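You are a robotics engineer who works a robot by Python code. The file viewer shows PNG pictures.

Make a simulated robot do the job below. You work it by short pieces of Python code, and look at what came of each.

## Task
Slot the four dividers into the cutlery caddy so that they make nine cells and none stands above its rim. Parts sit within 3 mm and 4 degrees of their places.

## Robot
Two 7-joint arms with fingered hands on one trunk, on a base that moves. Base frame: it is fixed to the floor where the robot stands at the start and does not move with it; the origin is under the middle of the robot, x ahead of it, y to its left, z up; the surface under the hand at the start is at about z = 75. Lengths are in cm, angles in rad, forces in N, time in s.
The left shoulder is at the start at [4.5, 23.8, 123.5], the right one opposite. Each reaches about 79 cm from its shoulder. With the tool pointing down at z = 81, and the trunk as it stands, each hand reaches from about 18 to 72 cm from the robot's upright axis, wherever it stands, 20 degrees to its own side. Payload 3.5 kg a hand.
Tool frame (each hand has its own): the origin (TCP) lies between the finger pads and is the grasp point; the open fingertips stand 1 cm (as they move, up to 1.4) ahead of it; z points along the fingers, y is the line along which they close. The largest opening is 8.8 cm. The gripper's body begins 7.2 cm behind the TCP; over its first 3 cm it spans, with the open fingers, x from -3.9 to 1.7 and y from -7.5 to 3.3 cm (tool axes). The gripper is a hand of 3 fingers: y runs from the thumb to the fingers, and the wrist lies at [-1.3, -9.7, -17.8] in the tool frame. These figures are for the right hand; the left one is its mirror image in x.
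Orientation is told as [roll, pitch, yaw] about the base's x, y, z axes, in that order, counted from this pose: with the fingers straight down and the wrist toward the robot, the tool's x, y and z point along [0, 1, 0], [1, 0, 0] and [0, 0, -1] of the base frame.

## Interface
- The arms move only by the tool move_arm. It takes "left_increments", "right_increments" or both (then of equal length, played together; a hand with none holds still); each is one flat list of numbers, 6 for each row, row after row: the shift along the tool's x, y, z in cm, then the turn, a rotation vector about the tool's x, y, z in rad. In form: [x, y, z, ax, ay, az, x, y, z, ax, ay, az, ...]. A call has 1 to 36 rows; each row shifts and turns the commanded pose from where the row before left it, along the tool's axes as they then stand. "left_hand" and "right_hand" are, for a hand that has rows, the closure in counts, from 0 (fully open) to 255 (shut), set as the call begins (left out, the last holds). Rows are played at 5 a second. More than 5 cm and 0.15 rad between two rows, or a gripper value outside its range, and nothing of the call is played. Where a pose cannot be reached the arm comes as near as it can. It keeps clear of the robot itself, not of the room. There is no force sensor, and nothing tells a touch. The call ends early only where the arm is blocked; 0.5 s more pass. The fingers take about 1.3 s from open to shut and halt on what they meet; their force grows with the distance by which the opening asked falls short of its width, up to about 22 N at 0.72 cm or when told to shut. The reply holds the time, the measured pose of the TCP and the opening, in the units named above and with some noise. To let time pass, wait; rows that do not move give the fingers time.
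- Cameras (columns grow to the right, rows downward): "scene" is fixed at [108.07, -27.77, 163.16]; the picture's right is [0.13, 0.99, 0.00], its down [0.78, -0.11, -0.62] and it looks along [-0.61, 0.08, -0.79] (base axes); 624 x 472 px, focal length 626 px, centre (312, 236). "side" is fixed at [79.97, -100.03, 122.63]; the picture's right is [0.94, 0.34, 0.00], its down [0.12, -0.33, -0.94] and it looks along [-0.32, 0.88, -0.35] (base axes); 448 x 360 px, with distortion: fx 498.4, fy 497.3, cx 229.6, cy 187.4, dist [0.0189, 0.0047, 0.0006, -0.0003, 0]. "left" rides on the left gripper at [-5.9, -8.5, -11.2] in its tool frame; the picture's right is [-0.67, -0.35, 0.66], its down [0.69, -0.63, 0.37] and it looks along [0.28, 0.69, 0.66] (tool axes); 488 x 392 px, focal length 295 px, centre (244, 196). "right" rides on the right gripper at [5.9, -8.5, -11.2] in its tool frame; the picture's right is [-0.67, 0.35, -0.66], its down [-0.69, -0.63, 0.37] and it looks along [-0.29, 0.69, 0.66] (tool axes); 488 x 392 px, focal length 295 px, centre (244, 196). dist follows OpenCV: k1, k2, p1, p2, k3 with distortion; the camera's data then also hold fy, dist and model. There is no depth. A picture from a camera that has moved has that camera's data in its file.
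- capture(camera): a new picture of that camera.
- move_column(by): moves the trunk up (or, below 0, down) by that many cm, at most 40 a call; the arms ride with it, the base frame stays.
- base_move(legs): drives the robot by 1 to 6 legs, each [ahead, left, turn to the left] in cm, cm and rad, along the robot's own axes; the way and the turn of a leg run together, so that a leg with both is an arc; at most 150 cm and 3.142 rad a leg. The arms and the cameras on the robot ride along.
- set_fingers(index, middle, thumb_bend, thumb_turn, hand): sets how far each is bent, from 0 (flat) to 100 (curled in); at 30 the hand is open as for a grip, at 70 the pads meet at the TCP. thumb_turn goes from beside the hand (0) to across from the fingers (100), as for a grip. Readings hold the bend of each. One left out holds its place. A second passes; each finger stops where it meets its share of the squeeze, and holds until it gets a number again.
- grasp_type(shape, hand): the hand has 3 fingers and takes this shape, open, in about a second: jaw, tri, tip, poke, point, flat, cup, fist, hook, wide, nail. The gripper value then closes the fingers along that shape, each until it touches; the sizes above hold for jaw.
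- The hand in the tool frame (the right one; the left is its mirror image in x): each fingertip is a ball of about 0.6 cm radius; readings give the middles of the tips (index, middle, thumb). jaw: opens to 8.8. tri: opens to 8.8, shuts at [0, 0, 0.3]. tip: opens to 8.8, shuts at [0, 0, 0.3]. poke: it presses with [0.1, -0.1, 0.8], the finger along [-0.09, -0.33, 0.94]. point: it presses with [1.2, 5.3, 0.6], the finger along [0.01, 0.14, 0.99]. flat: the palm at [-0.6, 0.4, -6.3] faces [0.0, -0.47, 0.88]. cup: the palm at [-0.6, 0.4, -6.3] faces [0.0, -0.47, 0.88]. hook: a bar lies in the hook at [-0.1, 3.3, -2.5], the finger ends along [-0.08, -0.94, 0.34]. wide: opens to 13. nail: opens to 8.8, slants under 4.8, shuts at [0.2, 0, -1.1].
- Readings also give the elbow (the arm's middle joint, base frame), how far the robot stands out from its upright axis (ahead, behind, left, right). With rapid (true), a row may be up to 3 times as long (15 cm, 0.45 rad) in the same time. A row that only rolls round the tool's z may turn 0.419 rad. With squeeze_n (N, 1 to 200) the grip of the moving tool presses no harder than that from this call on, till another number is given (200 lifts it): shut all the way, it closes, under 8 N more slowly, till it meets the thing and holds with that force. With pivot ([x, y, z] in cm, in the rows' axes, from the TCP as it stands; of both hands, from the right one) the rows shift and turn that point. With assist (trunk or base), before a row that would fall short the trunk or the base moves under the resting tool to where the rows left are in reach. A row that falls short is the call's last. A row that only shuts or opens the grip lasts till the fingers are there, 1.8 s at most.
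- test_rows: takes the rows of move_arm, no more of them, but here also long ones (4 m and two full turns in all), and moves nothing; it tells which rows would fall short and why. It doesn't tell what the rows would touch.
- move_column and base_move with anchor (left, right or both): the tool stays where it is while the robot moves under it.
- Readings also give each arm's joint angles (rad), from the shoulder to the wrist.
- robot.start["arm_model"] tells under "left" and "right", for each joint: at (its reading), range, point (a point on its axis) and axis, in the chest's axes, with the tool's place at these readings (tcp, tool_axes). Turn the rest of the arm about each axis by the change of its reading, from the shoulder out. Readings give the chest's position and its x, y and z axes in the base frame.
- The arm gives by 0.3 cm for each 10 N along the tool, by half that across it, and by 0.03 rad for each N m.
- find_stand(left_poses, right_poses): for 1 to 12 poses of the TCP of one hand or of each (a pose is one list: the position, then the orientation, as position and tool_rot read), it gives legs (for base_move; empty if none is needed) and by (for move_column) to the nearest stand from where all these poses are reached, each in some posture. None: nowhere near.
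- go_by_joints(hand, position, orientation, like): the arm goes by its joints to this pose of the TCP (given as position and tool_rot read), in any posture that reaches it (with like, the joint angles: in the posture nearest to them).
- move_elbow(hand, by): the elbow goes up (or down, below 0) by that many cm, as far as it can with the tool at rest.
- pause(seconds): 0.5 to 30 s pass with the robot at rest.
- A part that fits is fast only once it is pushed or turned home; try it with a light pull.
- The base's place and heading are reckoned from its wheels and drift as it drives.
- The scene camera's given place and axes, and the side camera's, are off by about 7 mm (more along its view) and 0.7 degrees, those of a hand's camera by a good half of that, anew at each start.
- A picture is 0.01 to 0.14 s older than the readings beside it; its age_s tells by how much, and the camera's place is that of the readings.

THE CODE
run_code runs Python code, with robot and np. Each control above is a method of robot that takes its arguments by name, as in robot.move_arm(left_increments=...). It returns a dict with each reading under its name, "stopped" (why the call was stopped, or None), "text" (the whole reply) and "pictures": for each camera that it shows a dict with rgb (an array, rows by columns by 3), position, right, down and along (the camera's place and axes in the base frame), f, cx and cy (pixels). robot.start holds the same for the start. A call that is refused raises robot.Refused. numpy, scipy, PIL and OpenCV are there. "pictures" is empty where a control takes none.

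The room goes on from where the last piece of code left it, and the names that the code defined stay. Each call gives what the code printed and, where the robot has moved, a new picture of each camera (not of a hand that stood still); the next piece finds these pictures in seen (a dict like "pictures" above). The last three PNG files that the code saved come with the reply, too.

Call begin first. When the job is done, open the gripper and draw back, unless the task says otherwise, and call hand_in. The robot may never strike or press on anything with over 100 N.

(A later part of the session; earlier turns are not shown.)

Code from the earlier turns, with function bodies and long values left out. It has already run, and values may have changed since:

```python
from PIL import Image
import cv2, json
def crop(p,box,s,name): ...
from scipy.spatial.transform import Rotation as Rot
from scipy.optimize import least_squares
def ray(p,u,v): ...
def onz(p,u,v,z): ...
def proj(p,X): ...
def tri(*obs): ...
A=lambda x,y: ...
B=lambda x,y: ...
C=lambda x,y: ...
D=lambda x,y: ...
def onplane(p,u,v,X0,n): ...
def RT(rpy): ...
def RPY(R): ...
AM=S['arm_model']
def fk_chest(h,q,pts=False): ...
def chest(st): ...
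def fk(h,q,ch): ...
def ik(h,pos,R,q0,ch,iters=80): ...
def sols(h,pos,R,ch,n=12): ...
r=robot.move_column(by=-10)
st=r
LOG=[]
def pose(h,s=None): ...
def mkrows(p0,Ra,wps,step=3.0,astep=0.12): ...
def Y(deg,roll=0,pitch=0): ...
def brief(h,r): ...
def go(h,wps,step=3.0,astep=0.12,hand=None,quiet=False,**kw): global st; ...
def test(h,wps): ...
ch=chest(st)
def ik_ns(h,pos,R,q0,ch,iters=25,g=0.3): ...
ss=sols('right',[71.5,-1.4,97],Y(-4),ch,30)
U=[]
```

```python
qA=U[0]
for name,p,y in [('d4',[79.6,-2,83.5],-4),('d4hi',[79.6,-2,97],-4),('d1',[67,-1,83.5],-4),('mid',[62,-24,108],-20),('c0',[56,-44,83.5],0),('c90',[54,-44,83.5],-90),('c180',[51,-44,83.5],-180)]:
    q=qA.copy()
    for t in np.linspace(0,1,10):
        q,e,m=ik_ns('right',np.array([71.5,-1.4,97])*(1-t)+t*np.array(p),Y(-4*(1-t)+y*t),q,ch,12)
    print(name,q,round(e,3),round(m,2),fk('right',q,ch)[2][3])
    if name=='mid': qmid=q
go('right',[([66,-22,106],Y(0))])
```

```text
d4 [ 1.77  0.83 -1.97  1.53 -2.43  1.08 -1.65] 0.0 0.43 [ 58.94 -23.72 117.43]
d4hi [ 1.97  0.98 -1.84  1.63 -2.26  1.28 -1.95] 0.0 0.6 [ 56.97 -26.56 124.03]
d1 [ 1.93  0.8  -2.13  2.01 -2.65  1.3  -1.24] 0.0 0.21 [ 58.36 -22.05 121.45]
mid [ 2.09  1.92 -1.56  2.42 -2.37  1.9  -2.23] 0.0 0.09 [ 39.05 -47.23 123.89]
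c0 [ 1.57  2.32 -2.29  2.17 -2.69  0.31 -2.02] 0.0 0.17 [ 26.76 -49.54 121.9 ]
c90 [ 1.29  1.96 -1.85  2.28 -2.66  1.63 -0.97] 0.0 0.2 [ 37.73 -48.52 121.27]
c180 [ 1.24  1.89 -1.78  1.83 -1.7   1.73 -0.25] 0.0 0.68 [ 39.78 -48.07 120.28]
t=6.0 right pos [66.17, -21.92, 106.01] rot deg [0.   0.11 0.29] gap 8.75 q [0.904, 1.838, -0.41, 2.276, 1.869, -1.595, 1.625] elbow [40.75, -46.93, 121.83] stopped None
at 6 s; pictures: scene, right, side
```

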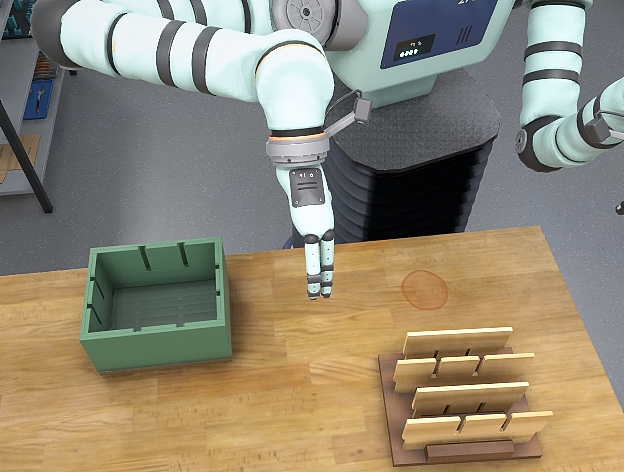

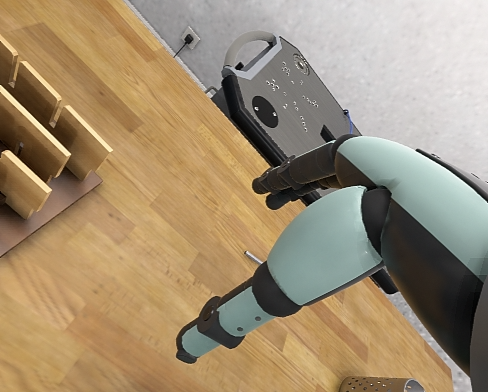

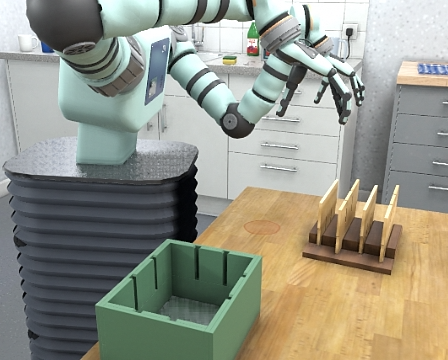

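```python
def snap(tag,cams=('right',),n=1):
    global st
    out={}
    for cam in cams:
        ims=[]
        for k in range(n):
            r=robot.capture(camera=cam); ims.append(r['pictures'][cam]['rgb'].astype(np.float32))
        p=dict(r['pictures'][cam]); p['img']=np.mean(ims,0); p['rgb']=np.clip(p['img']+.5,0,255).astype(np.uint8)
        p['cam']=cam; p['tag']=tag; p['rd']={k:v for k,v in r.items() if k not in('pictures','text')}
        LOG.append(p); out[cam]=p
    return out
V={}
for tag,p,R in [('v1',[55,-38,101],Y(0)),('v2',[54,-44,97],Y(0)),('v3',[50,-46,100],Y(0,0,20))]:
    go('right',[(p,R)]); V[tag]=snap(tag,n=2)['right']
print(V['v1']['rd'].keys())
Image.fromarray(np.hstack([V[k]['rgb'] for k in ['v1','v2','v3']])).save('a.png')
```

```text
t=8.3 right pos [54.83, -37.92, 100.82] rot deg [-0.06 -0.34 -0.34] gap 8.75 q [-0.283, 0.976, 1.094, 2.431, 2.035, -2.208, 1.243] elbow [26.49, -49.32, 98.96] stopped None
t=9.6 right pos [54.22, -44.1, 97.12] rot deg [-0.17  0.52  0.11] gap 8.75 q [-0.218, 0.763, 1.147, 2.288, 1.981, -2.292, 0.935] elbow [25.35, -45.53, 93.78] stopped None
t=11.3 right pos [49.53, -45.98, 100.07] rot deg [ 0.17 19.54  0.34] gap 8.79 q [-0.586, 1.073, 1.246, 2.143, 2.337, -2.32, 1.091] elbow [22.12, -50.97, 105.13] stopped None
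dict_keys(['stopped', 'taken'])
at 11 s; pictures: scene, right, side, a.png
```

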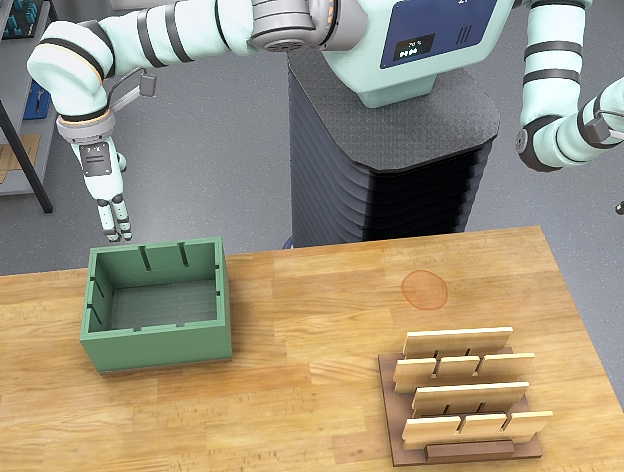

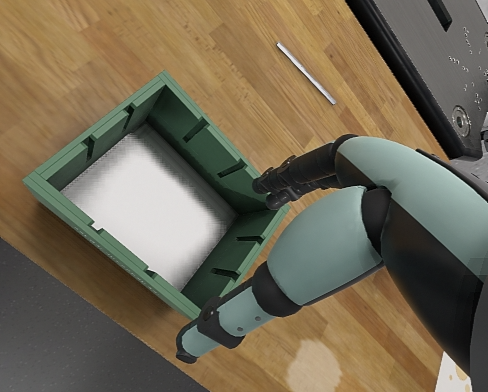

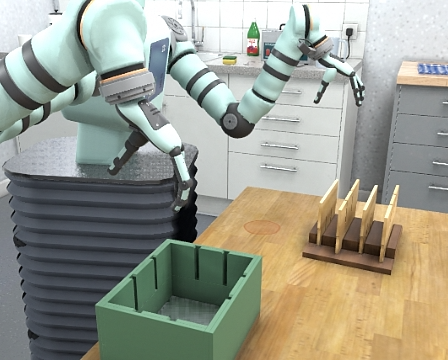

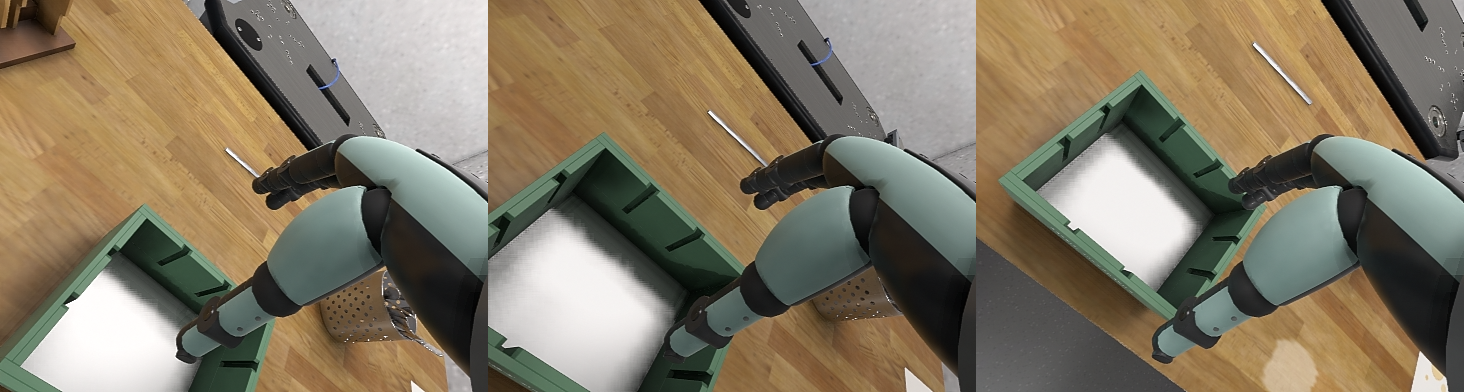

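```python
crop(V['v2'],(0,120,270,392),4,'a.png'); crop(V['v3'],(10,60,300,330),4,'b.png')
```

```text
at 11 s; pictures: a.png, b.png
```

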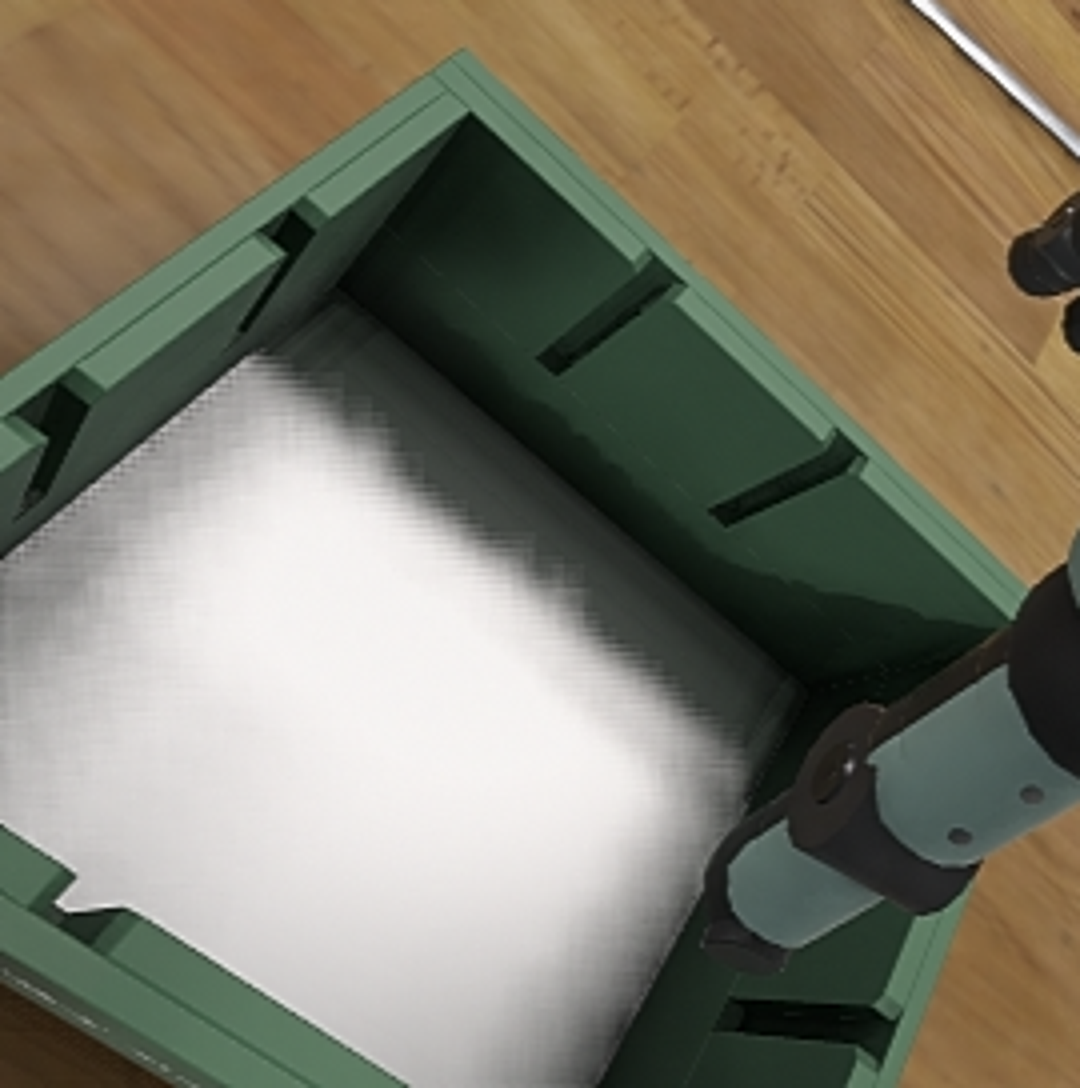

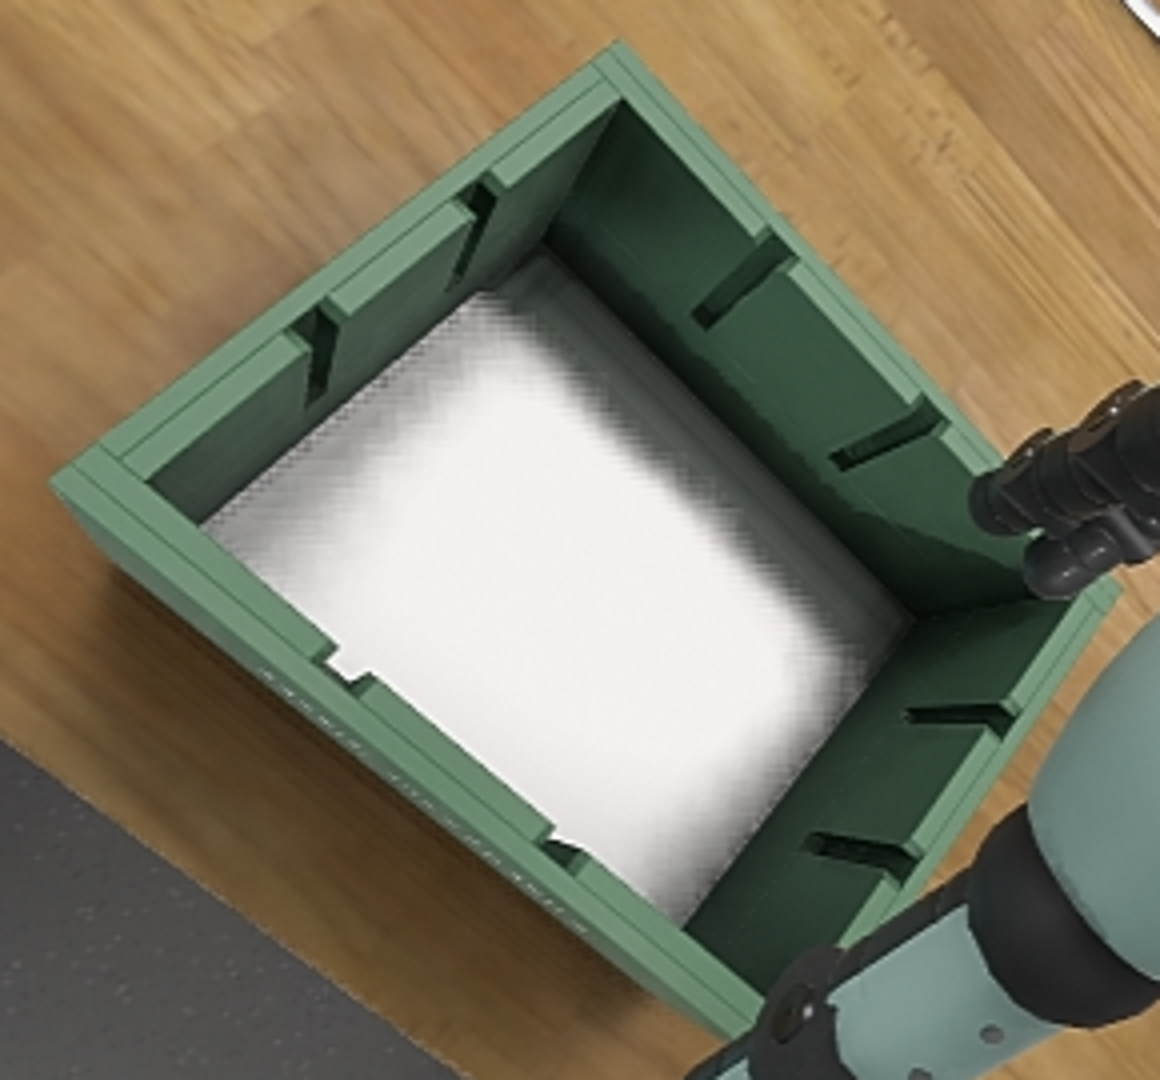

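```python
for k in range(4):
    r=robot.capture(camera='right'); p=r['pictures']['right']; print(p['position'].tolist(),p['along'].tolist(),p['age_s'])
print(r['taken'])
for k in range(3):
    r=robot.pause(seconds=0.5); print(r['right_position'],r['right_tool_rot'])
st=r
test('right',[([54,-42,100],Y(-45,0,20))])
test('right',[([58,-46,100],Y(40,0,20))])
```

```text
[45.38, -40.21, 113.56] [0.4373, -0.2803, -0.8545] 0.022
[45.38, -40.21, 113.56] [0.4373, -0.2803, -0.8545] 0.022
[45.38, -40.21, 113.56] [0.4373, -0.2803, -0.8545] 0.022
[45.38, -40.21, 113.56] [0.4373, -0.2803, -0.8545] 0.022

[49.54, -45.99, 100.05] [0.003, 0.341, 0.006]
[49.54, -45.99, 100.05] [0.003, 0.341, 0.006]
[49.53, -45.99, 100.05] [0.003, 0.341, 0.006]
every row is in reach
right fingertips at the last pose, as now bent (base frame): [[57.7, -44.8, 98.2], [56.7, -45.9, 98.1], [50.8, -38.6, 101.7]]
every row is in reach
right fingertips at the last pose, as now bent (base frame): [[61.3, -42.7, 98.2], [62.2, -43.7, 98.1], [54.5, -49.0, 101.7]]
at 13 s; pictures: scene, side
```

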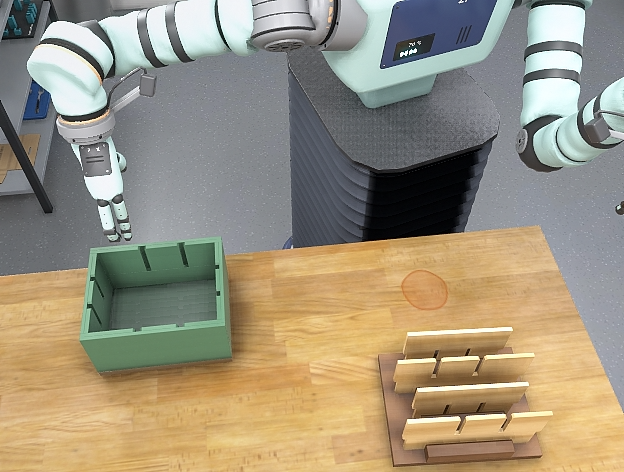

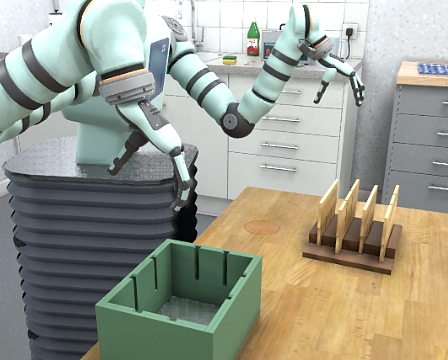

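```python
def snap(tag,cams=('right',),wait=0.5):
    global st
    if wait: st=robot.pause(seconds=wait)
    out={}
    for cam in cams:
        r=robot.capture(camera=cam)
        p=dict(r['pictures'][cam]); p['cam']=cam; p['tag']=tag; p['rd']={k:v for k,v in st.items() if k not in('pictures','text')}
        LOG.append(p); out[cam]=p
    return out
for tag,p,R in [('v4',[50,-44,100],Y(-35,0,20)),('v5',[54,-51,100],Y(35,0,20)),('v6',[50,-49,94],Y(0,0,5)),('v7',[54,-50,104],Y(0,-15,10))]:
    go('right',[(p,R)]); V[tag]=snap(tag)['right']
Image.fromarray(np.vstack([np.hstack([V[k]['rgb'] for k in ['v4','v5']]),np.hstack([V[k]['rgb'] for k in ['v6','v7']])])).save('a.png')
```

```text
t=14.4 right pos [50.18, -43.99, 100.23] rot deg [ -0.29  20.11 -35.7 ] gap 8.79 q [-0.794, 1.182, 1.264, 2.241, 2.208, -2.204, 1.759] elbow [21.44, -52.05, 110.21] stopped None
t=17.5 right pos [53.98, -50.99, 100.02] rot deg [-0.06 20.05 35.47] gap 8.79 q [-0.424, 1.201, 1.114, 1.775, 2.447, -2.379, 0.374] elbow [27.37, -51.39, 105.64] stopped None
t=19.5 right pos [49.87, -48.93, 94.03] rot deg [-0.06  4.93 -0.11] gap 8.79 q [-0.377, 0.696, 1.225, 2.189, 1.97, -2.192, 0.698] elbow [20.24, -45.27, 94.29] stopped None
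t=21.3 right pos [54.3, -49.83, 104.01] rot deg [-14.84   9.97   0.  ] gap 8.79 q [-0.506, 1.162, 1.267, 2.098, 2.07, -2.255, 0.888] elbow [24.83, -51.61, 105.95] stopped None
at 22 s; pictures: scene, right, side, a.png
```

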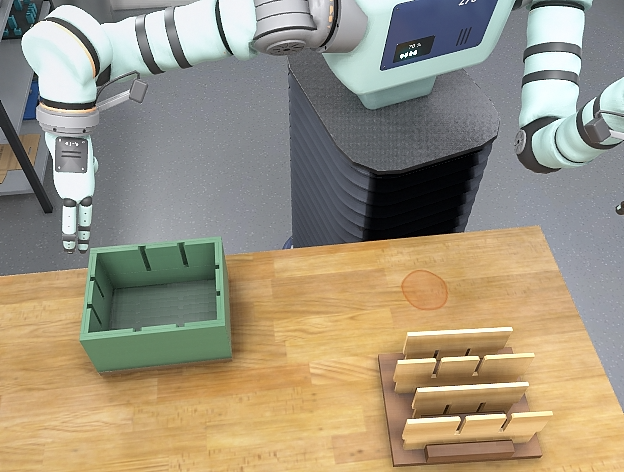

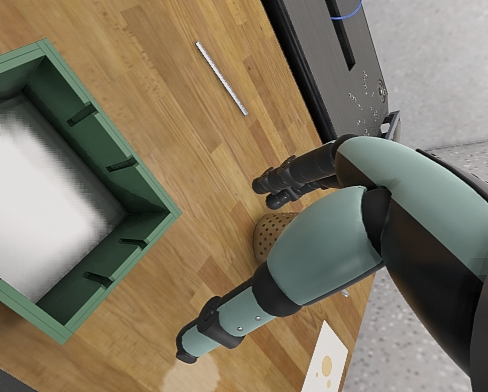

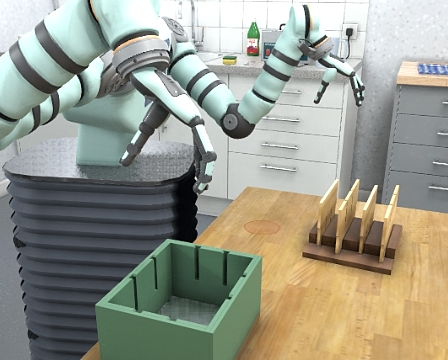

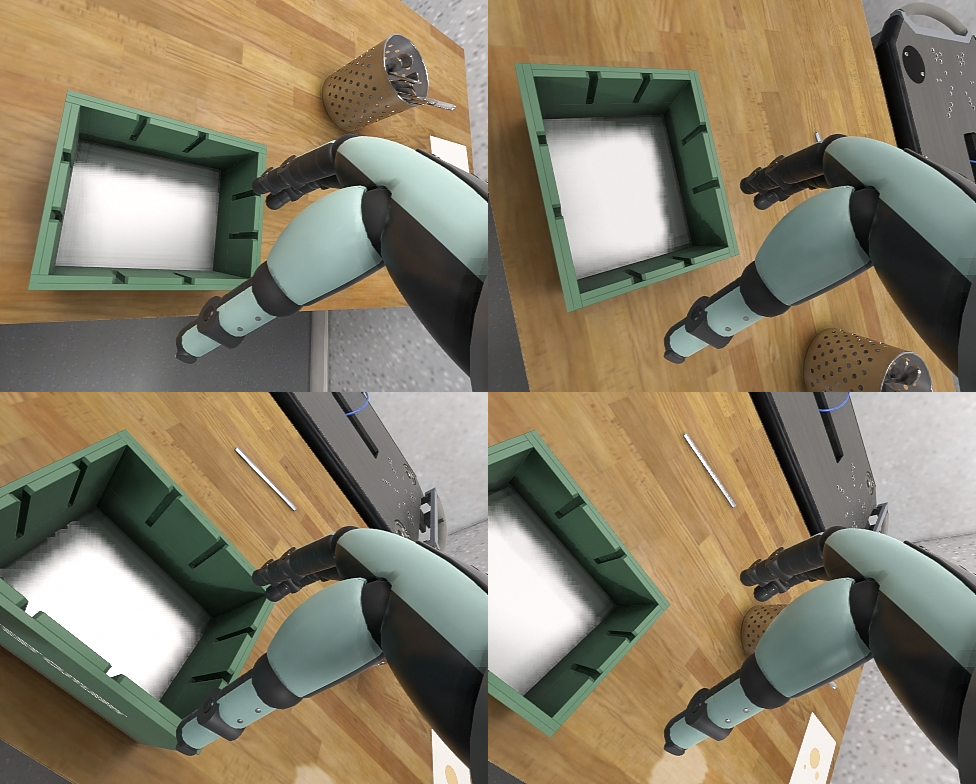

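```python
from scipy.ndimage import map_coordinates, gaussian_filter
def camfix(p,d):
    Rc=np.stack([p['right'],p['down'],p['along']],1).astype(float)
    u,_,vt=np.linalg.svd(Rc); Rc=u@vt
    Rn=Rc@Rot.from_rotvec(d[3:6]).as_matrix()
    q=dict(p); q['position']=np.array(p['position'])+Rc@d[:3]; q['right'],q['down'],q['along']=Rn.T
    return q
def Rz(a): c,s=np.cos(a),np.sin(a); return np.array([[c,-s,0],[s,c,0],[0,0,1.]])
CN=['x','y','z','yaw','a','b','ai','bi','H','gx1','gx2','gy1','gy2','gw','gl']
cad0=np.array([53.7,-44.15,85.2,-0.01,8.1,10.15,7.0,9.05,10.2,-2.4,2.4,-2.2,3.83,0.75,5.5])
def caddy_model(c):
    x,y,z,yaw,a,b,ai,bi,H,gx1,gx2,gy1,gy2,gw,gl=c
    E=[]
    for s in(-1,1):
        E+= [((s*a,-b,0),(s*a,b,0)),((-a,s*b,0),(a,s*b,0))]
        for t in(-1,1): E.append(((s*a,t*b,0),(s*a,t*b,-H)))
        for lo,hi in[(-bi,gy1-.65),(gy1+.65,gy2-.65),(gy2+.65,bi)]: E.append(((s*ai,lo,0),(s*ai,hi,0)))
        for lo,hi in[(-ai,gx1-.65),(gx1+.65,gx2-.65),(gx2+.65,ai)]: E.append(((lo,s*bi,0),(hi,s*bi,0)))
        for t in(-1,1):
            for g in(gy1,gy2): E.append(((s*ai,g+t*gw/2,-.8),(s*ai,g+t*gw/2,-gl)))
            for g in(gx1,gx2): E.append(((g+t*gw/2,s*bi,-.8),(g+t*gw/2,s*bi,-gl)))
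        for g in(gy1,gy2): E.append(((s*ai,g-.3,-gl),(s*ai,g+.3,-gl)))
        for g in(gx1,gx2): E.append(((g-.3,s*bi,-gl),(g+.3,s*bi,-gl)))
    R=Rz(yaw); t=np.array([x,y,z]); E=np.array(E,float)@R.T+t
    Bx=[]
    for s in(-1,1):
        Bx.append((t+R@np.array([s*(a+ai)/2,0,-H/2]),R,np.array([(a-ai)/2,b,H/2])))
        Bx.append((t+R@np.array([0,s*(b+bi)/2,-H/2]),R,np.array([a,(b-bi)/2,H/2])))
    return E,Bx
def visible(o,X,Bx,eps=0.015):
    vis=np.ones(len(X),bool)
    for c,R,hf in Bx:
        oo=(o-c)@R; dd=(X-o)@R; dd=np.where(np.abs(dd)<1e-9,1e-9,dd); h=hf-eps
        t1=(-h-oo)/dd; t2=(h-oo)/dd
        tn=np.minimum(t1,t2).max(1); tf=np.maximum(t1,t2).min(1)
        vis&=~((tn<tf)&(tn<1)&(tf>0))
    return vis
def polymask(shape,polys):
    m=np.ones(shape[:2],np.uint8)
    for pl in polys: cv2.fillPoly(m,[np.array(pl,np.int32)],0)
    return m>0
OPENMASK=polymask((392,488),[[(488,165),(430,145),(345,128),(290,150),(245,175),(248,198),(268,216),(280,222),(262,258),(246,275),(205,295),(170,335),(172,362),(195,370),(250,348),(310,312),(390,275),(450,392),(488,392)]])
def samples(p,E,Bx,sp=3.0):
    ids=[];ts=[]
    for i,(a,b) in enumerate(E):
        if min((a-p['position'])@p['along'],(b-p['position'])@p['along'])<2: continue
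        uv=proj(p,[a,b]); L=np.linalg.norm(uv[1]-uv[0])
        if L<3.5: continue
        n=max(1,int((min(L,900)-3)/sp)); m=min(.45,2/L)
        tt=np.linspace(m,1-m,n) if n>1 else np.array([.5])
        ids+=[i]*n; ts+=list(tt)
    ids=np.array(ids,int); ts=np.array(ts)
    X=E[ids,0]*(1-ts[:,None])+E[ids,1]*ts[:,None]
    uv=proj(p,X); h,w=p['rgb'].shape[:2]
    ok=(uv[:,0]>3)&(uv[:,0]<w-3)&(uv[:,1]>3)&(uv[:,1]<h-3)&visible(p['position'],X,Bx)
    if p.get('mask') is not None:
        ok&=p['mask'][np.clip(uv[:,1],0,h-1).astype(int),np.clip(uv[:,0],0,w-1).astype(int)]
    ids,ts,uv,X=ids[ok],ts[ok],uv[ok],X[ok]
    d=proj(p,X+1e-3*(E[ids,1]-E[ids,0]))-uv; d/=np.linalg.norm(d,axis=1)[:,None]+1e-12
    return ids,ts,uv,d
def match(p,E,Bx,rad,thr=7,sp=3.0):
    ids,ts,uv,d=samples(p,E,Bx,sp); n=np.stack([-d[:,1],d[:,0]],1)
    if len(ids)==0: return ids,ts,uv,n
    im=p['rgb'].astype(np.float32); s=np.arange(-rad-1,rad+1.01,.25)
    prof=0
    for o in(-1.2,0,1.2):
        Q=uv[:,None,:]+n[:,None,:]*s[None,:,None]+d[:,None,:]*o-.5
        prof=prof+np.stack([map_coordinates(im[...,c],[Q[...,1],Q[...,0]],order=1,mode='nearest') for c in range(3)],-1)/3
    g=np.linalg.norm(prof[:,6:]-prof[:,:-6],axis=-1)/1.5; sg=s[3:-3]
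    pk=np.zeros_like(g,bool); pk[:,1:-1]=(g[:,1:-1]>=g[:,:-2])&(g[:,1:-1]>g[:,2:])
    sc_=np.where(pk,np.sqrt(g)*np.exp(-.5*(sg/(rad*.9))**2),0); j=np.clip(sc_.argmax(1),1,len(sg)-2); k=np.arange(len(j))
    a,b,c=g[k,j-1],g[k,j],g[k,j+1]; off=sg[j]+.25*np.clip(.5*(a-c)/(a-2*b+c-1e-9),-1,1)
    ok=(b>thr)&(sc_[k,j]>0)
    return ids[ok],ts[ok],(uv+n*off[:,None])[ok],n[ok]
def resid(p,E,m):
    ids,ts,q,n=m
    if len(ids)==0: return np.zeros(0)
    X=E[ids,0]*(1-ts[:,None])+E[ids,1]*ts[:,None]
    return ((proj(p,X)-q)*n).sum(1)
def fit(x0,scene_fn,prior,rads=(8,5,3,2,1.5),verbose=True,thr=7):
    # scene_fn(x)-> list of (picture,E,boxes)
    x=np.array(x0,float)
    for rad in rads:
        M=[match(p,E,Bx,rad,thr) for p,E,Bx in scene_fn(x)]
        fs=max(.3,rad/4)
        def f(x):
            r=np.concatenate([resid(p,E,m) for (p,E,Bx),m in zip(scene_fn(x),M)])
            r=np.sign(r)*fs*np.sqrt(np.log1p((r/fs)**2))
            return np.r_[r,prior(x)]
        s=least_squares(f,x,x_scale='jac',max_nfev=12); x=s.x
    if verbose:
        print(' '.join(f"{p.get('tag','')}/{p.get('cam','')}:{len(m[0])},{np.median(np.abs(resid(p,E,m))) if len(m[0]) else 0:.2f}" for (p,E,Bx),m in zip(scene_fn(x),M)))
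    return x
def overlay(p,E,Bx,box=None,s=3,col=(255,0,0)):
    h,w=p['rgb'].shape[:2]
    ids,ts,uv,d=samples(p,E,Bx,2.0)
    if box is None: box=(int(max(0,uv[:,0].min()-15)),int(max(0,uv[:,1].min()-15)),int(min(w,uv[:,0].max()+15)),int(min(h,uv[:,1].max()+15)))
    im=np.array(Image.fromarray(p['rgb']).crop(box).resize((int((box[2]-box[0])*s),int((box[3]-box[1])*s)),Image.BICUBIC))
    for u,v in uv: cv2.circle(im,(int((u-box[0])*s*16-8),int((v-box[1])*s*16-8)),12,col,-1,cv2.LINE_AA,4)
    return im
def tile(ims,name,cols=2):
    H=max(i.shape[0] for i in ims); W=max(i.shape[1] for i in ims); rows=-(-len(ims)//cols)
    o=np.zeros((H*rows,W*cols,3),np.uint8)
    for k,i in enumerate(ims): o[k//cols*H:k//cols*H+i.shape[0],k%cols*W:k%cols*W+i.shape[1]]=i
    Image.fromarray(o).save(name)
for k in V: V[k]['mask']=OPENMASK
E,Bx=caddy_model(cad0)
tile([overlay(V[k],E,Bx,(0,0,300,392),1.6) for k in ['v2','v3','v4','v5','v6','v7']],'a.png',3)
```

```text
at 22 s; pictures: a.png
```

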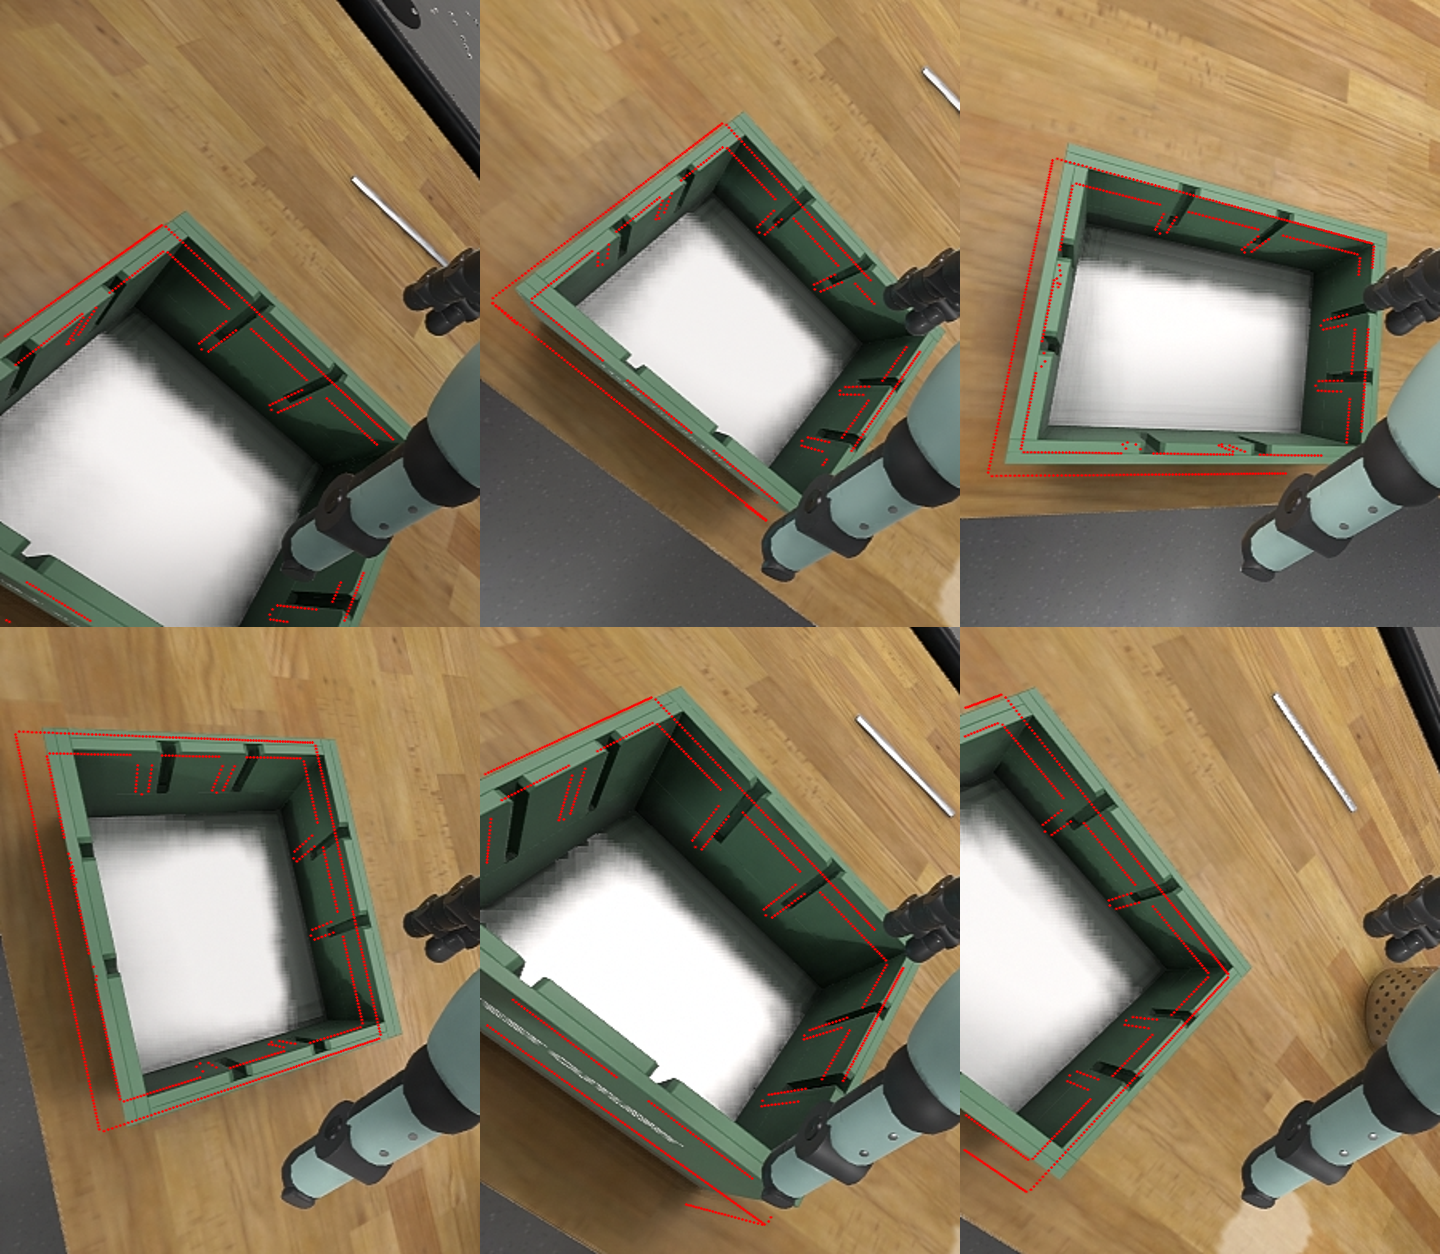

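```python
obs=[('v3',1,1,164.25,70.25),('v3',-1,1,22.5,180.75),('v3',1,-1,290.5,207),('v4',1,1,68,90),('v4',-1,1,29,289),('v4',1,-1,266,145),('v5',-1,1,28,64),('v5',1,1,208,70),('v5',1,-1,250,254),('v5',-1,-1,81,311),('v6',1,1,126,38),('v7',1,1,46,38),('v7',1,-1,182,213),('v7',-1,-1,65,344),('v2',1,1,116,132)]
def f(x):
    r=[]
    for k,s,t,u,v in obs:
        X=x[:3]+Rz(x[3])@np.array([s*8.1,t*10.15,0]); r+=list(proj(camfix(V[k],x[4:10]),X)[0]-[u,v])
    return np.r_[r,x[4:7]/.4,x[7:10]/.007]
s=least_squares(f,np.r_[cad0[:4],np.zeros(6)]); print(s.x.round(4).tolist(),np.abs(s.fun).max())
x0=np.r_[s.x[:4],cad0[4:],s.x[4:10]]
keys=['v1','v2','v3','v4','v5','v6','v7']
def sf(x):
    E,Bx=caddy_model(x[:15]); return [(camfix(V[k],x[15:21]),E,Bx) for k in keys]
x=fit(x0,sf,lambda x:np.r_[x[15:18]/.4,x[18:21]/.007,(x[4:15]-cad0[4:15])/.5],rads=(4,3,2,1.5,1.5))
print(dict(zip(CN,x[:15].round(3))),x[15:].round(4).tolist())
cad=x[:15].copy(); HE=x[15:21].copy()
tile([overlay(p,E,Bx,(0,0,300,392),1.6) for p,E,Bx in sf(x)[1:]],'a.png',3)
```

```text
[54.3136, -44.1789, 86.2919, -0.0007, -0.1406, 0.0232, -0.772, 0.0008, -0.0047, -0.004] 1.9926621059058647
v1/right:289,0.45 v2/right:315,0.73 v3/right:388,0.71 v4/right:432,0.18 v5/right:511,0.18 v6/right:435,0.29 v7/right:362,0.44
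{'x': np.float64(54.259), 'y': np.float64(-44.158), 'z': np.float64(86.358), 'yaw': np.float64(0.001), 'a': np.float64(8.135), 'b': np.float64(10.121), 'ai': np.float64(7.049), 'bi': np.float64(9.056), 'H': np.float64(10.2), 'gx1': np.float64(-2.42), 'gx2': np.float64(2.437), 'gy1': np.float64(-2.221), 'gy2': np.float64(3.823), 'gw': np.float64(0.72), 'gl': np.float64(5.904)} [-0.035, 0.2635, -0.5514, 0.0099, -0.0108, -0.0041]
at 22 s; pictures: a.png
```

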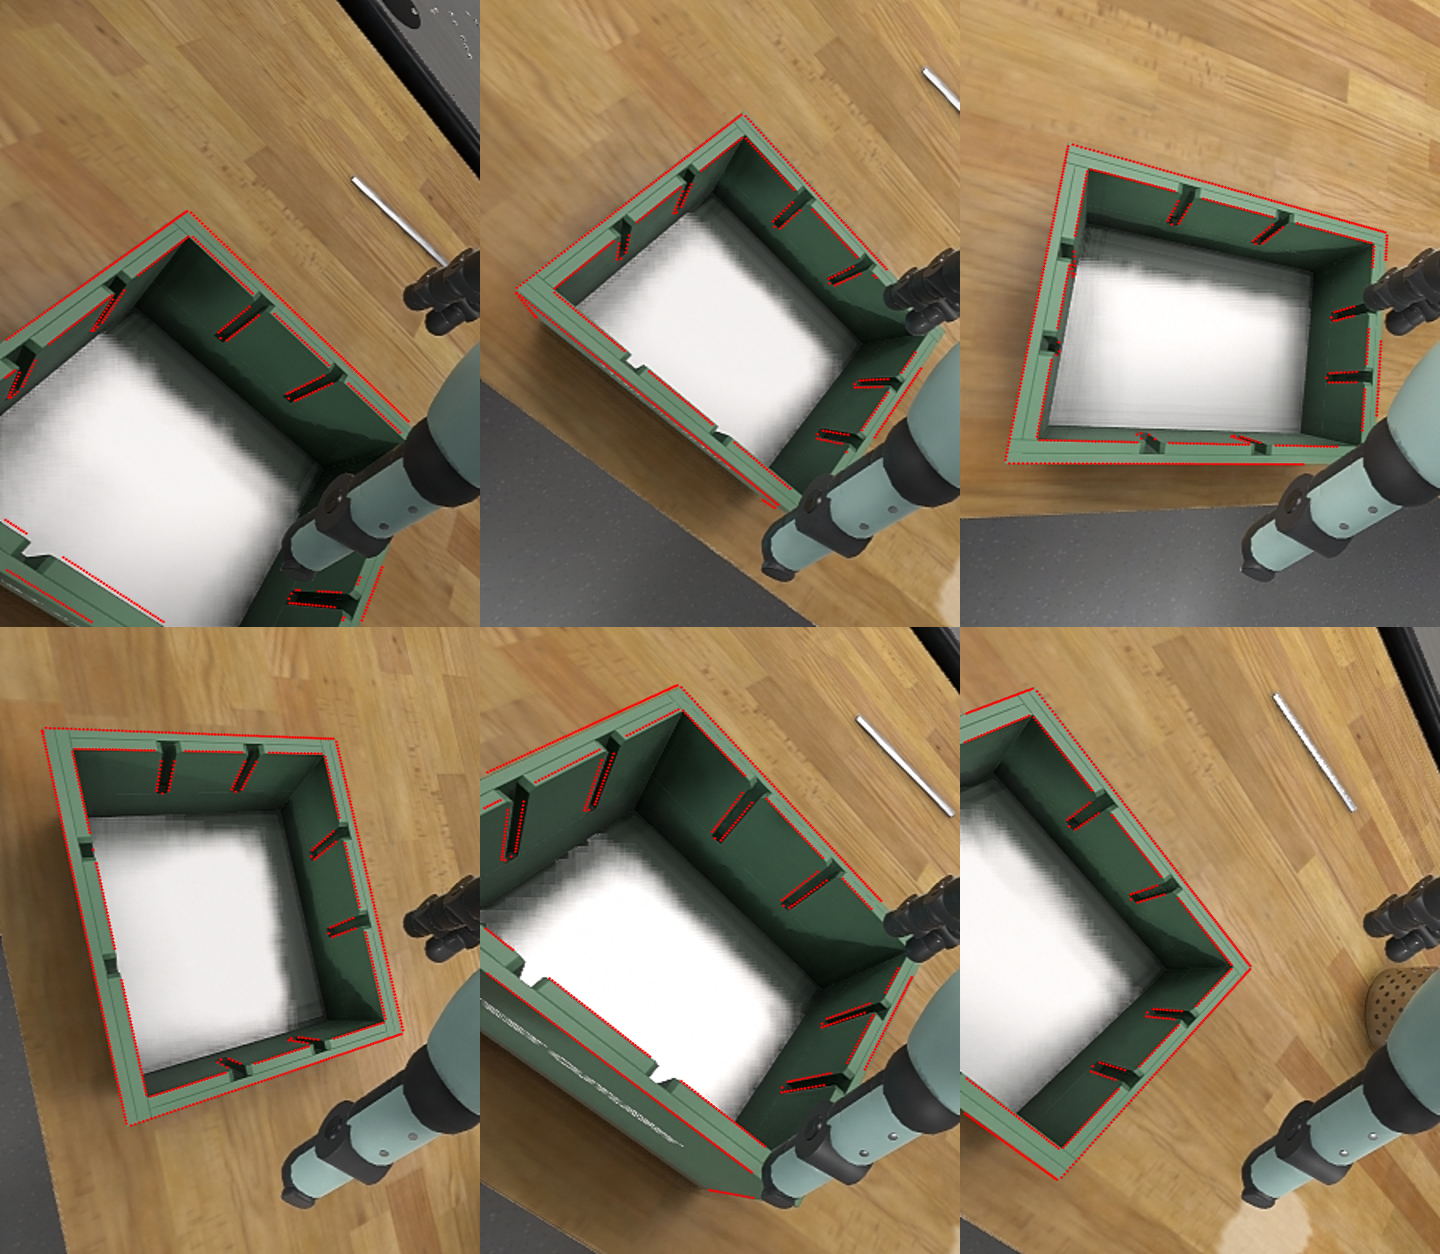

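```python
nv=len(keys)
def sf(x):
    E,Bx=caddy_model(x[:15]); return [(camfix(camfix(V[k],x[15:21]),x[21+6*i:27+6*i]),E,Bx) for i,k in enumerate(keys)]
sig=np.tile([.07,.07,.07,.003,.003,.003],nv)
x=fit(np.r_[cad,HE,np.zeros(6*nv)],sf,lambda x:np.r_[x[15:18]/.4,x[18:21]/.007,(x[4:15]-cad0[4:15])/.5,x[21:]/sig*.5],rads=(5,3,2,1.5,1.5))
print(dict(zip(CN,x[:15].round(3).tolist())),x[15:21].round(4).tolist())
cad=x[:15].copy(); HE=x[15:21].copy()
for (p,E,Bx),k,i in zip(sf(x),keys,range(nv)):
    q=camfix(V[k],HE); Rc=np.stack([q['right'],q['down'],q['along']],1); d=x[21+6*i:27+6*i]
    print(k,'dpos',Rc@d[:3],'drot deg',np.degrees(Rc@d[3:]))
```

```text
v1/right:289,0.13 v2/right:344,0.11 v3/right:399,0.10 v4/right:431,0.12 v5/right:508,0.09 v6/right:490,0.11 v7/right:364,0.15
{'x': 54.418, 'y': -44.158, 'z': 86.075, 'yaw': -0.006, 'a': 8.121, 'b': 10.094, 'ai': 7.03, 'bi': 9.034, 'H': 10.2, 'gx1': -2.4, 'gx2': 2.421, 'gy1': -2.206, 'gy2': 3.821, 'gw': 0.72, 'gl': 5.896} [-0.282, 0.1098, -0.2344, 0.0042, -0.0054, 0.0003]
v1 dpos [ 0.02 -0.02 -0.08] drot deg [ 0.06 -0.02 -0.08]
v2 dpos [ 0.04 -0.07 -0.02] drot deg [-0.04 -0.11  0.03]
v3 dpos [-0.04 -0.   -0.03] drot deg [-0.01  0.01  0.01]
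v4 dpos [ 0.05 -0.02 -0.01] drot deg [ 0.17 -0.1  -0.03]
v5 dpos [ 0.02 -0.03  0.08] drot deg [-0.03 -0.08  0.07]
v6 dpos [-0.03  0.12  0.03] drot deg [0.01 0.04 0.05]
v7 dpos [-0.05  0.02  0.03] drot deg [0.12 0.16 0.04]
at 22 s; pictures: none, as the robot has not moved
```

```python
go('right',[([66,-22,102],Y(0))],step=4)
for tag,p,R in [('r1',[66,-8,98],Y(0,0,10)),('r2',[75,-6,98],Y(0,0,15)),('r3',[72,-10,96],Y(40,0,10)),('r4',[78,-3,96],Y(-4))]:
    go('right',[(p,R)]); V[tag]=snap(tag)['right']; V[tag]['mask']=OPENMASK
tile([V[k]['rgb'] for k in ['r1','r2','r3','r4']],'a.png')
```

```text
t=23.9 right pos [65.76, -22.12, 101.91] rot deg [-0.06  0.11  0.11] gap 8.79 q [-0.195, 2.005, 0.468, 2.265, 1.681, -1.288, 1.618] elbow [39.2, -46.41, 124.55] stopped None
t=25.5 right pos [66.13, -8.03, 98.14] rot deg [ 0.    9.91 -0.06] gap 8.79 q [-0.801, 2.557, 0.997, 2.016, 1.834, -1.182, 1.84] elbow [48.72, -33.04, 129.31] stopped None
t=27.0 right pos [69.9, -7.4, 98.17] rot deg [ 0.   12.32 -0.06] gap 8.79 q [-1.171, 2.557, 1.398, 1.805, 1.859, -1.396, 1.737] elbow [50.84, -33.66, 124.37] stopped None
t=29.0 right pos [71.88, -9.87, 96.15] rot deg [ 0.    9.97 39.88] gap 8.79 q [-1.175, 2.466, 1.262, 1.719, 1.972, -0.929, 0.628] elbow [49.76, -36.3, 123.87] stopped None
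t=30.6 right pos [74.02, -7.55, 96.17] rot deg [-1.03  6.02 23.32] gap 8.79 q [-1.147, 2.555, 1.253, 1.712, 1.738, -0.979, 1.141] elbow [51.02, -33.69, 124.05] stopped None
at 31 s; pictures: scene, right, side, a.png
```

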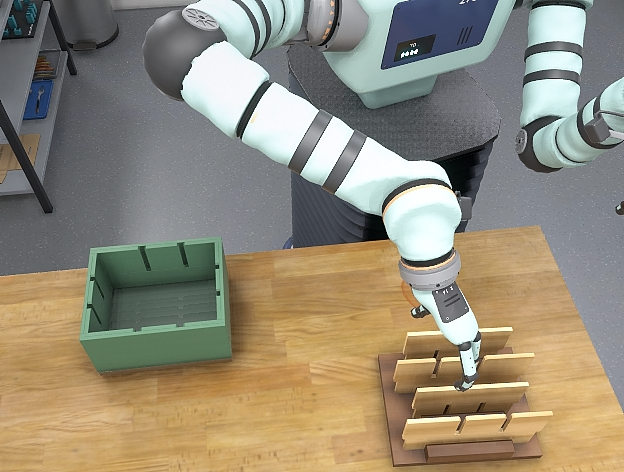

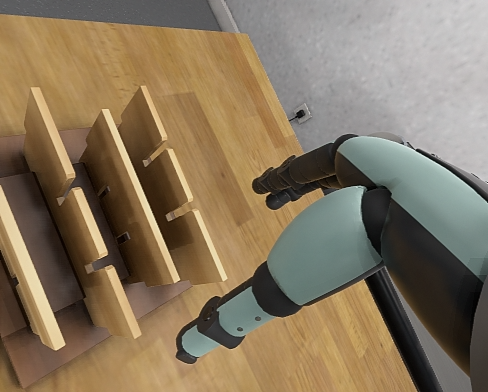

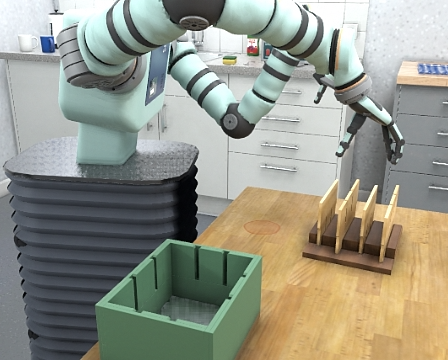

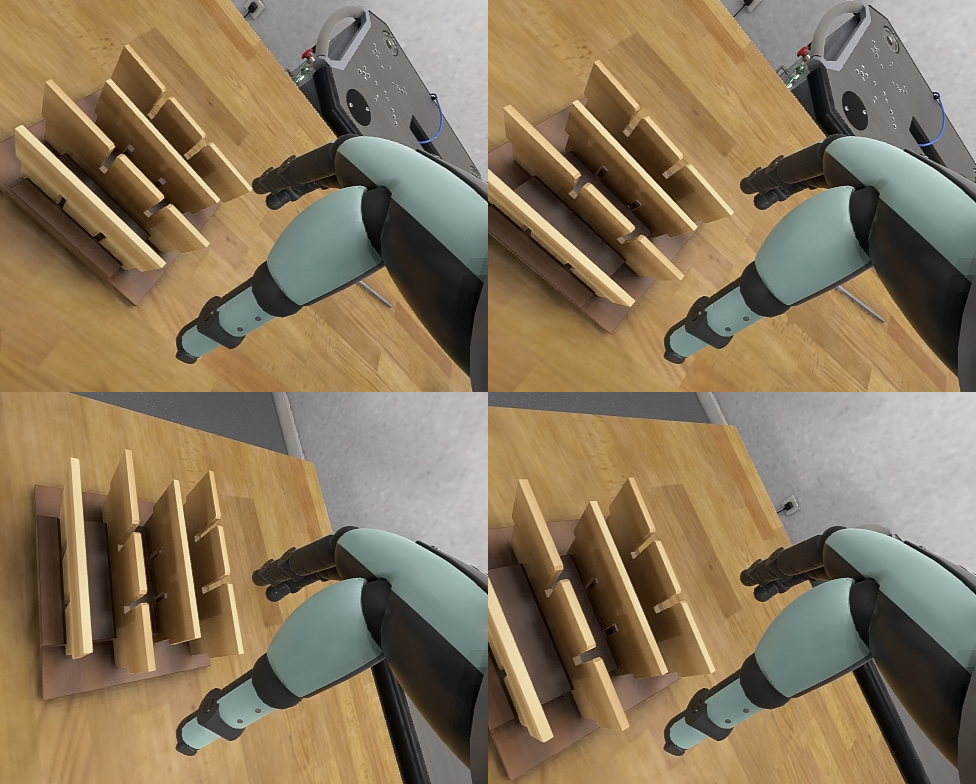

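```python
DN=['L','Lb','h1','H','T','s1','s2','sw','sd']
def div_model(P,R,dm,up):
    # local axes: x thickness, y length, z up; origin: middle of top edge
    L,Lb,h1,H,T,s1,s2,sw,sd=dm; c=.3; cb=.45
    pr=[]
    if up: pr+=[((-L/2,0),(s1-sw/2-c,0)),((s1+sw/2+c,0),(s2-sw/2-c,0)),((s2+sw/2+c,0),(L/2,0)),((-Lb/2+cb,-H),(Lb/2-cb,-H))]
    else: pr+=[((-L/2,0),(L/2,0)),((-Lb/2+cb,-H),(s1-sw/2-c,-H)),((s1+sw/2+c,-H),(s2-sw/2-c,-H)),((s2+sw/2+c,-H),(Lb/2-cb,-H))]
    for s in(-1,1):
        pr+=[((s*L/2,0),(s*L/2,-h1+.3)),((s*Lb/2,-h1),(s*Lb/2,-H+.8))]
        for g in(s1,s2): pr.append(((g+s*sw/2,-.6 if up else -H+.6),(g+s*sw/2,-sd)))
    for g in(s1,s2): pr.append(((g-sw/2,-sd),(g+sw/2,-sd)))
    E=[]
    for t in(-1,1):
        for (y0,z0),(y1,z1) in pr: E.append(((t*T/2,y0,z0),(t*T/2,y1,z1)))
        E.append(((-T/2,t*L/2,0),(T/2,t*L/2,0)))
    rects=[(-L/2,-Lb/2,-h1,0),(Lb/2,L/2,-h1,0),(-Lb/2,s1-sw/2,-H,0),(s1+sw/2,s2-sw/2,-H,0),(s2+sw/2,Lb/2,-H,0)]
    rects+=[(-Lb/2,Lb/2,-H,-sd)] if up else [(-L/2,L/2,-sd,0)]
    rects+=[(-L/2,s1-sw/2,-h1,0),(s2+sw/2,L/2,-h1,0)]
    Bx=[(P+R@np.array([0,(a+b)/2,(c_+d)/2]),R,np.array([T/2,(b-a)/2,(d-c_)/2])) for a,b,c_,d in rects]
    return np.array(E,float)@R.T+P,Bx
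def RR(v): return Rot.from_euler('yxz',[v[1],v[0],v[2]]).as_matrix()   # v: in-plane tilt(about x), lean(about y), yaw
dmL=np.array([19.1,17.9,5.6,9.8,.6,-2.21,3.82,.72,4.9]); dmS=np.array([15.1,13.9,5.6,9.8,.6,-2.41,2.41,.72,4.9])
def flip(dm): d=dm.copy(); d[5],d[6]=-dm[6],-dm[5]; return d
rk=['r1','r2','r3','r4']
cp={k:camfix(V[k],HE) for k in rk}
pts={'d1':[[('r1',19,128),('r3',75,67)],[('r1',162,265),('r3',85,264)]],'d2':[[('r1',48,81),('r3',129,58),('r4',36,88)],[('r1',207,244),('r3',151,279),('r4',137,336)]],
'd3':[[('r1',109,80),('r3',176,88),('r4',105,110)],[('r1',217,204),('r3',197,245),('r4',176,281)]],'d4':[[('r1',126,46),('r3',212,80),('r4',143,86)],[('r1',249,190),('r3',241,261),('r4',224,280)]]}
DP={}
for n,(a,b) in pts.items():
    Xa,ea=tri(*[(cp[k],u,v) for k,u,v in a]); Xb,eb=tri(*[(cp[k],u,v) for k,u,v in b]); e=Xa-Xb
    DP[n]=np.r_[(Xa+Xb)/2,0,0,np.arctan2(-e[0],e[1])]; print(n,Xa,Xb,ea,eb,np.linalg.norm(e),DP[n])
```

```text
d1 [67.59  6.17 85.88] [66.67 -8.69 85.19] [0.02, 0.02] [0.12, 0.12] 14.907601436721695 [67.13 -1.26 85.53  0.    0.   -0.06]
d2 [72.09  8.11 85.66] [ 70.87 -10.82  85.44] [0.09, 0.05, 0.12] [0.07, 0.1, 0.08] 18.971511234432505 [71.48 -1.35 85.55  0.    0.   -0.06]
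d3 [75.93  5.63 86.05] [74.97 -9.09 85.71] [0.02, 0.09, 0.08] [0.24, 0.04, 0.2] 14.754451995336794 [75.45 -1.73 85.88  0.    0.   -0.06]
d4 [80.52  7.55 85.6 ] [ 79.33 -11.36  85.37] [0.09, 0.03, 0.11] [0.07, 0.03, 0.04] 18.954198463819566 [79.93 -1.9  85.48  0.    0.   -0.06]
at 31 s; pictures: none, as the robot has not moved
```

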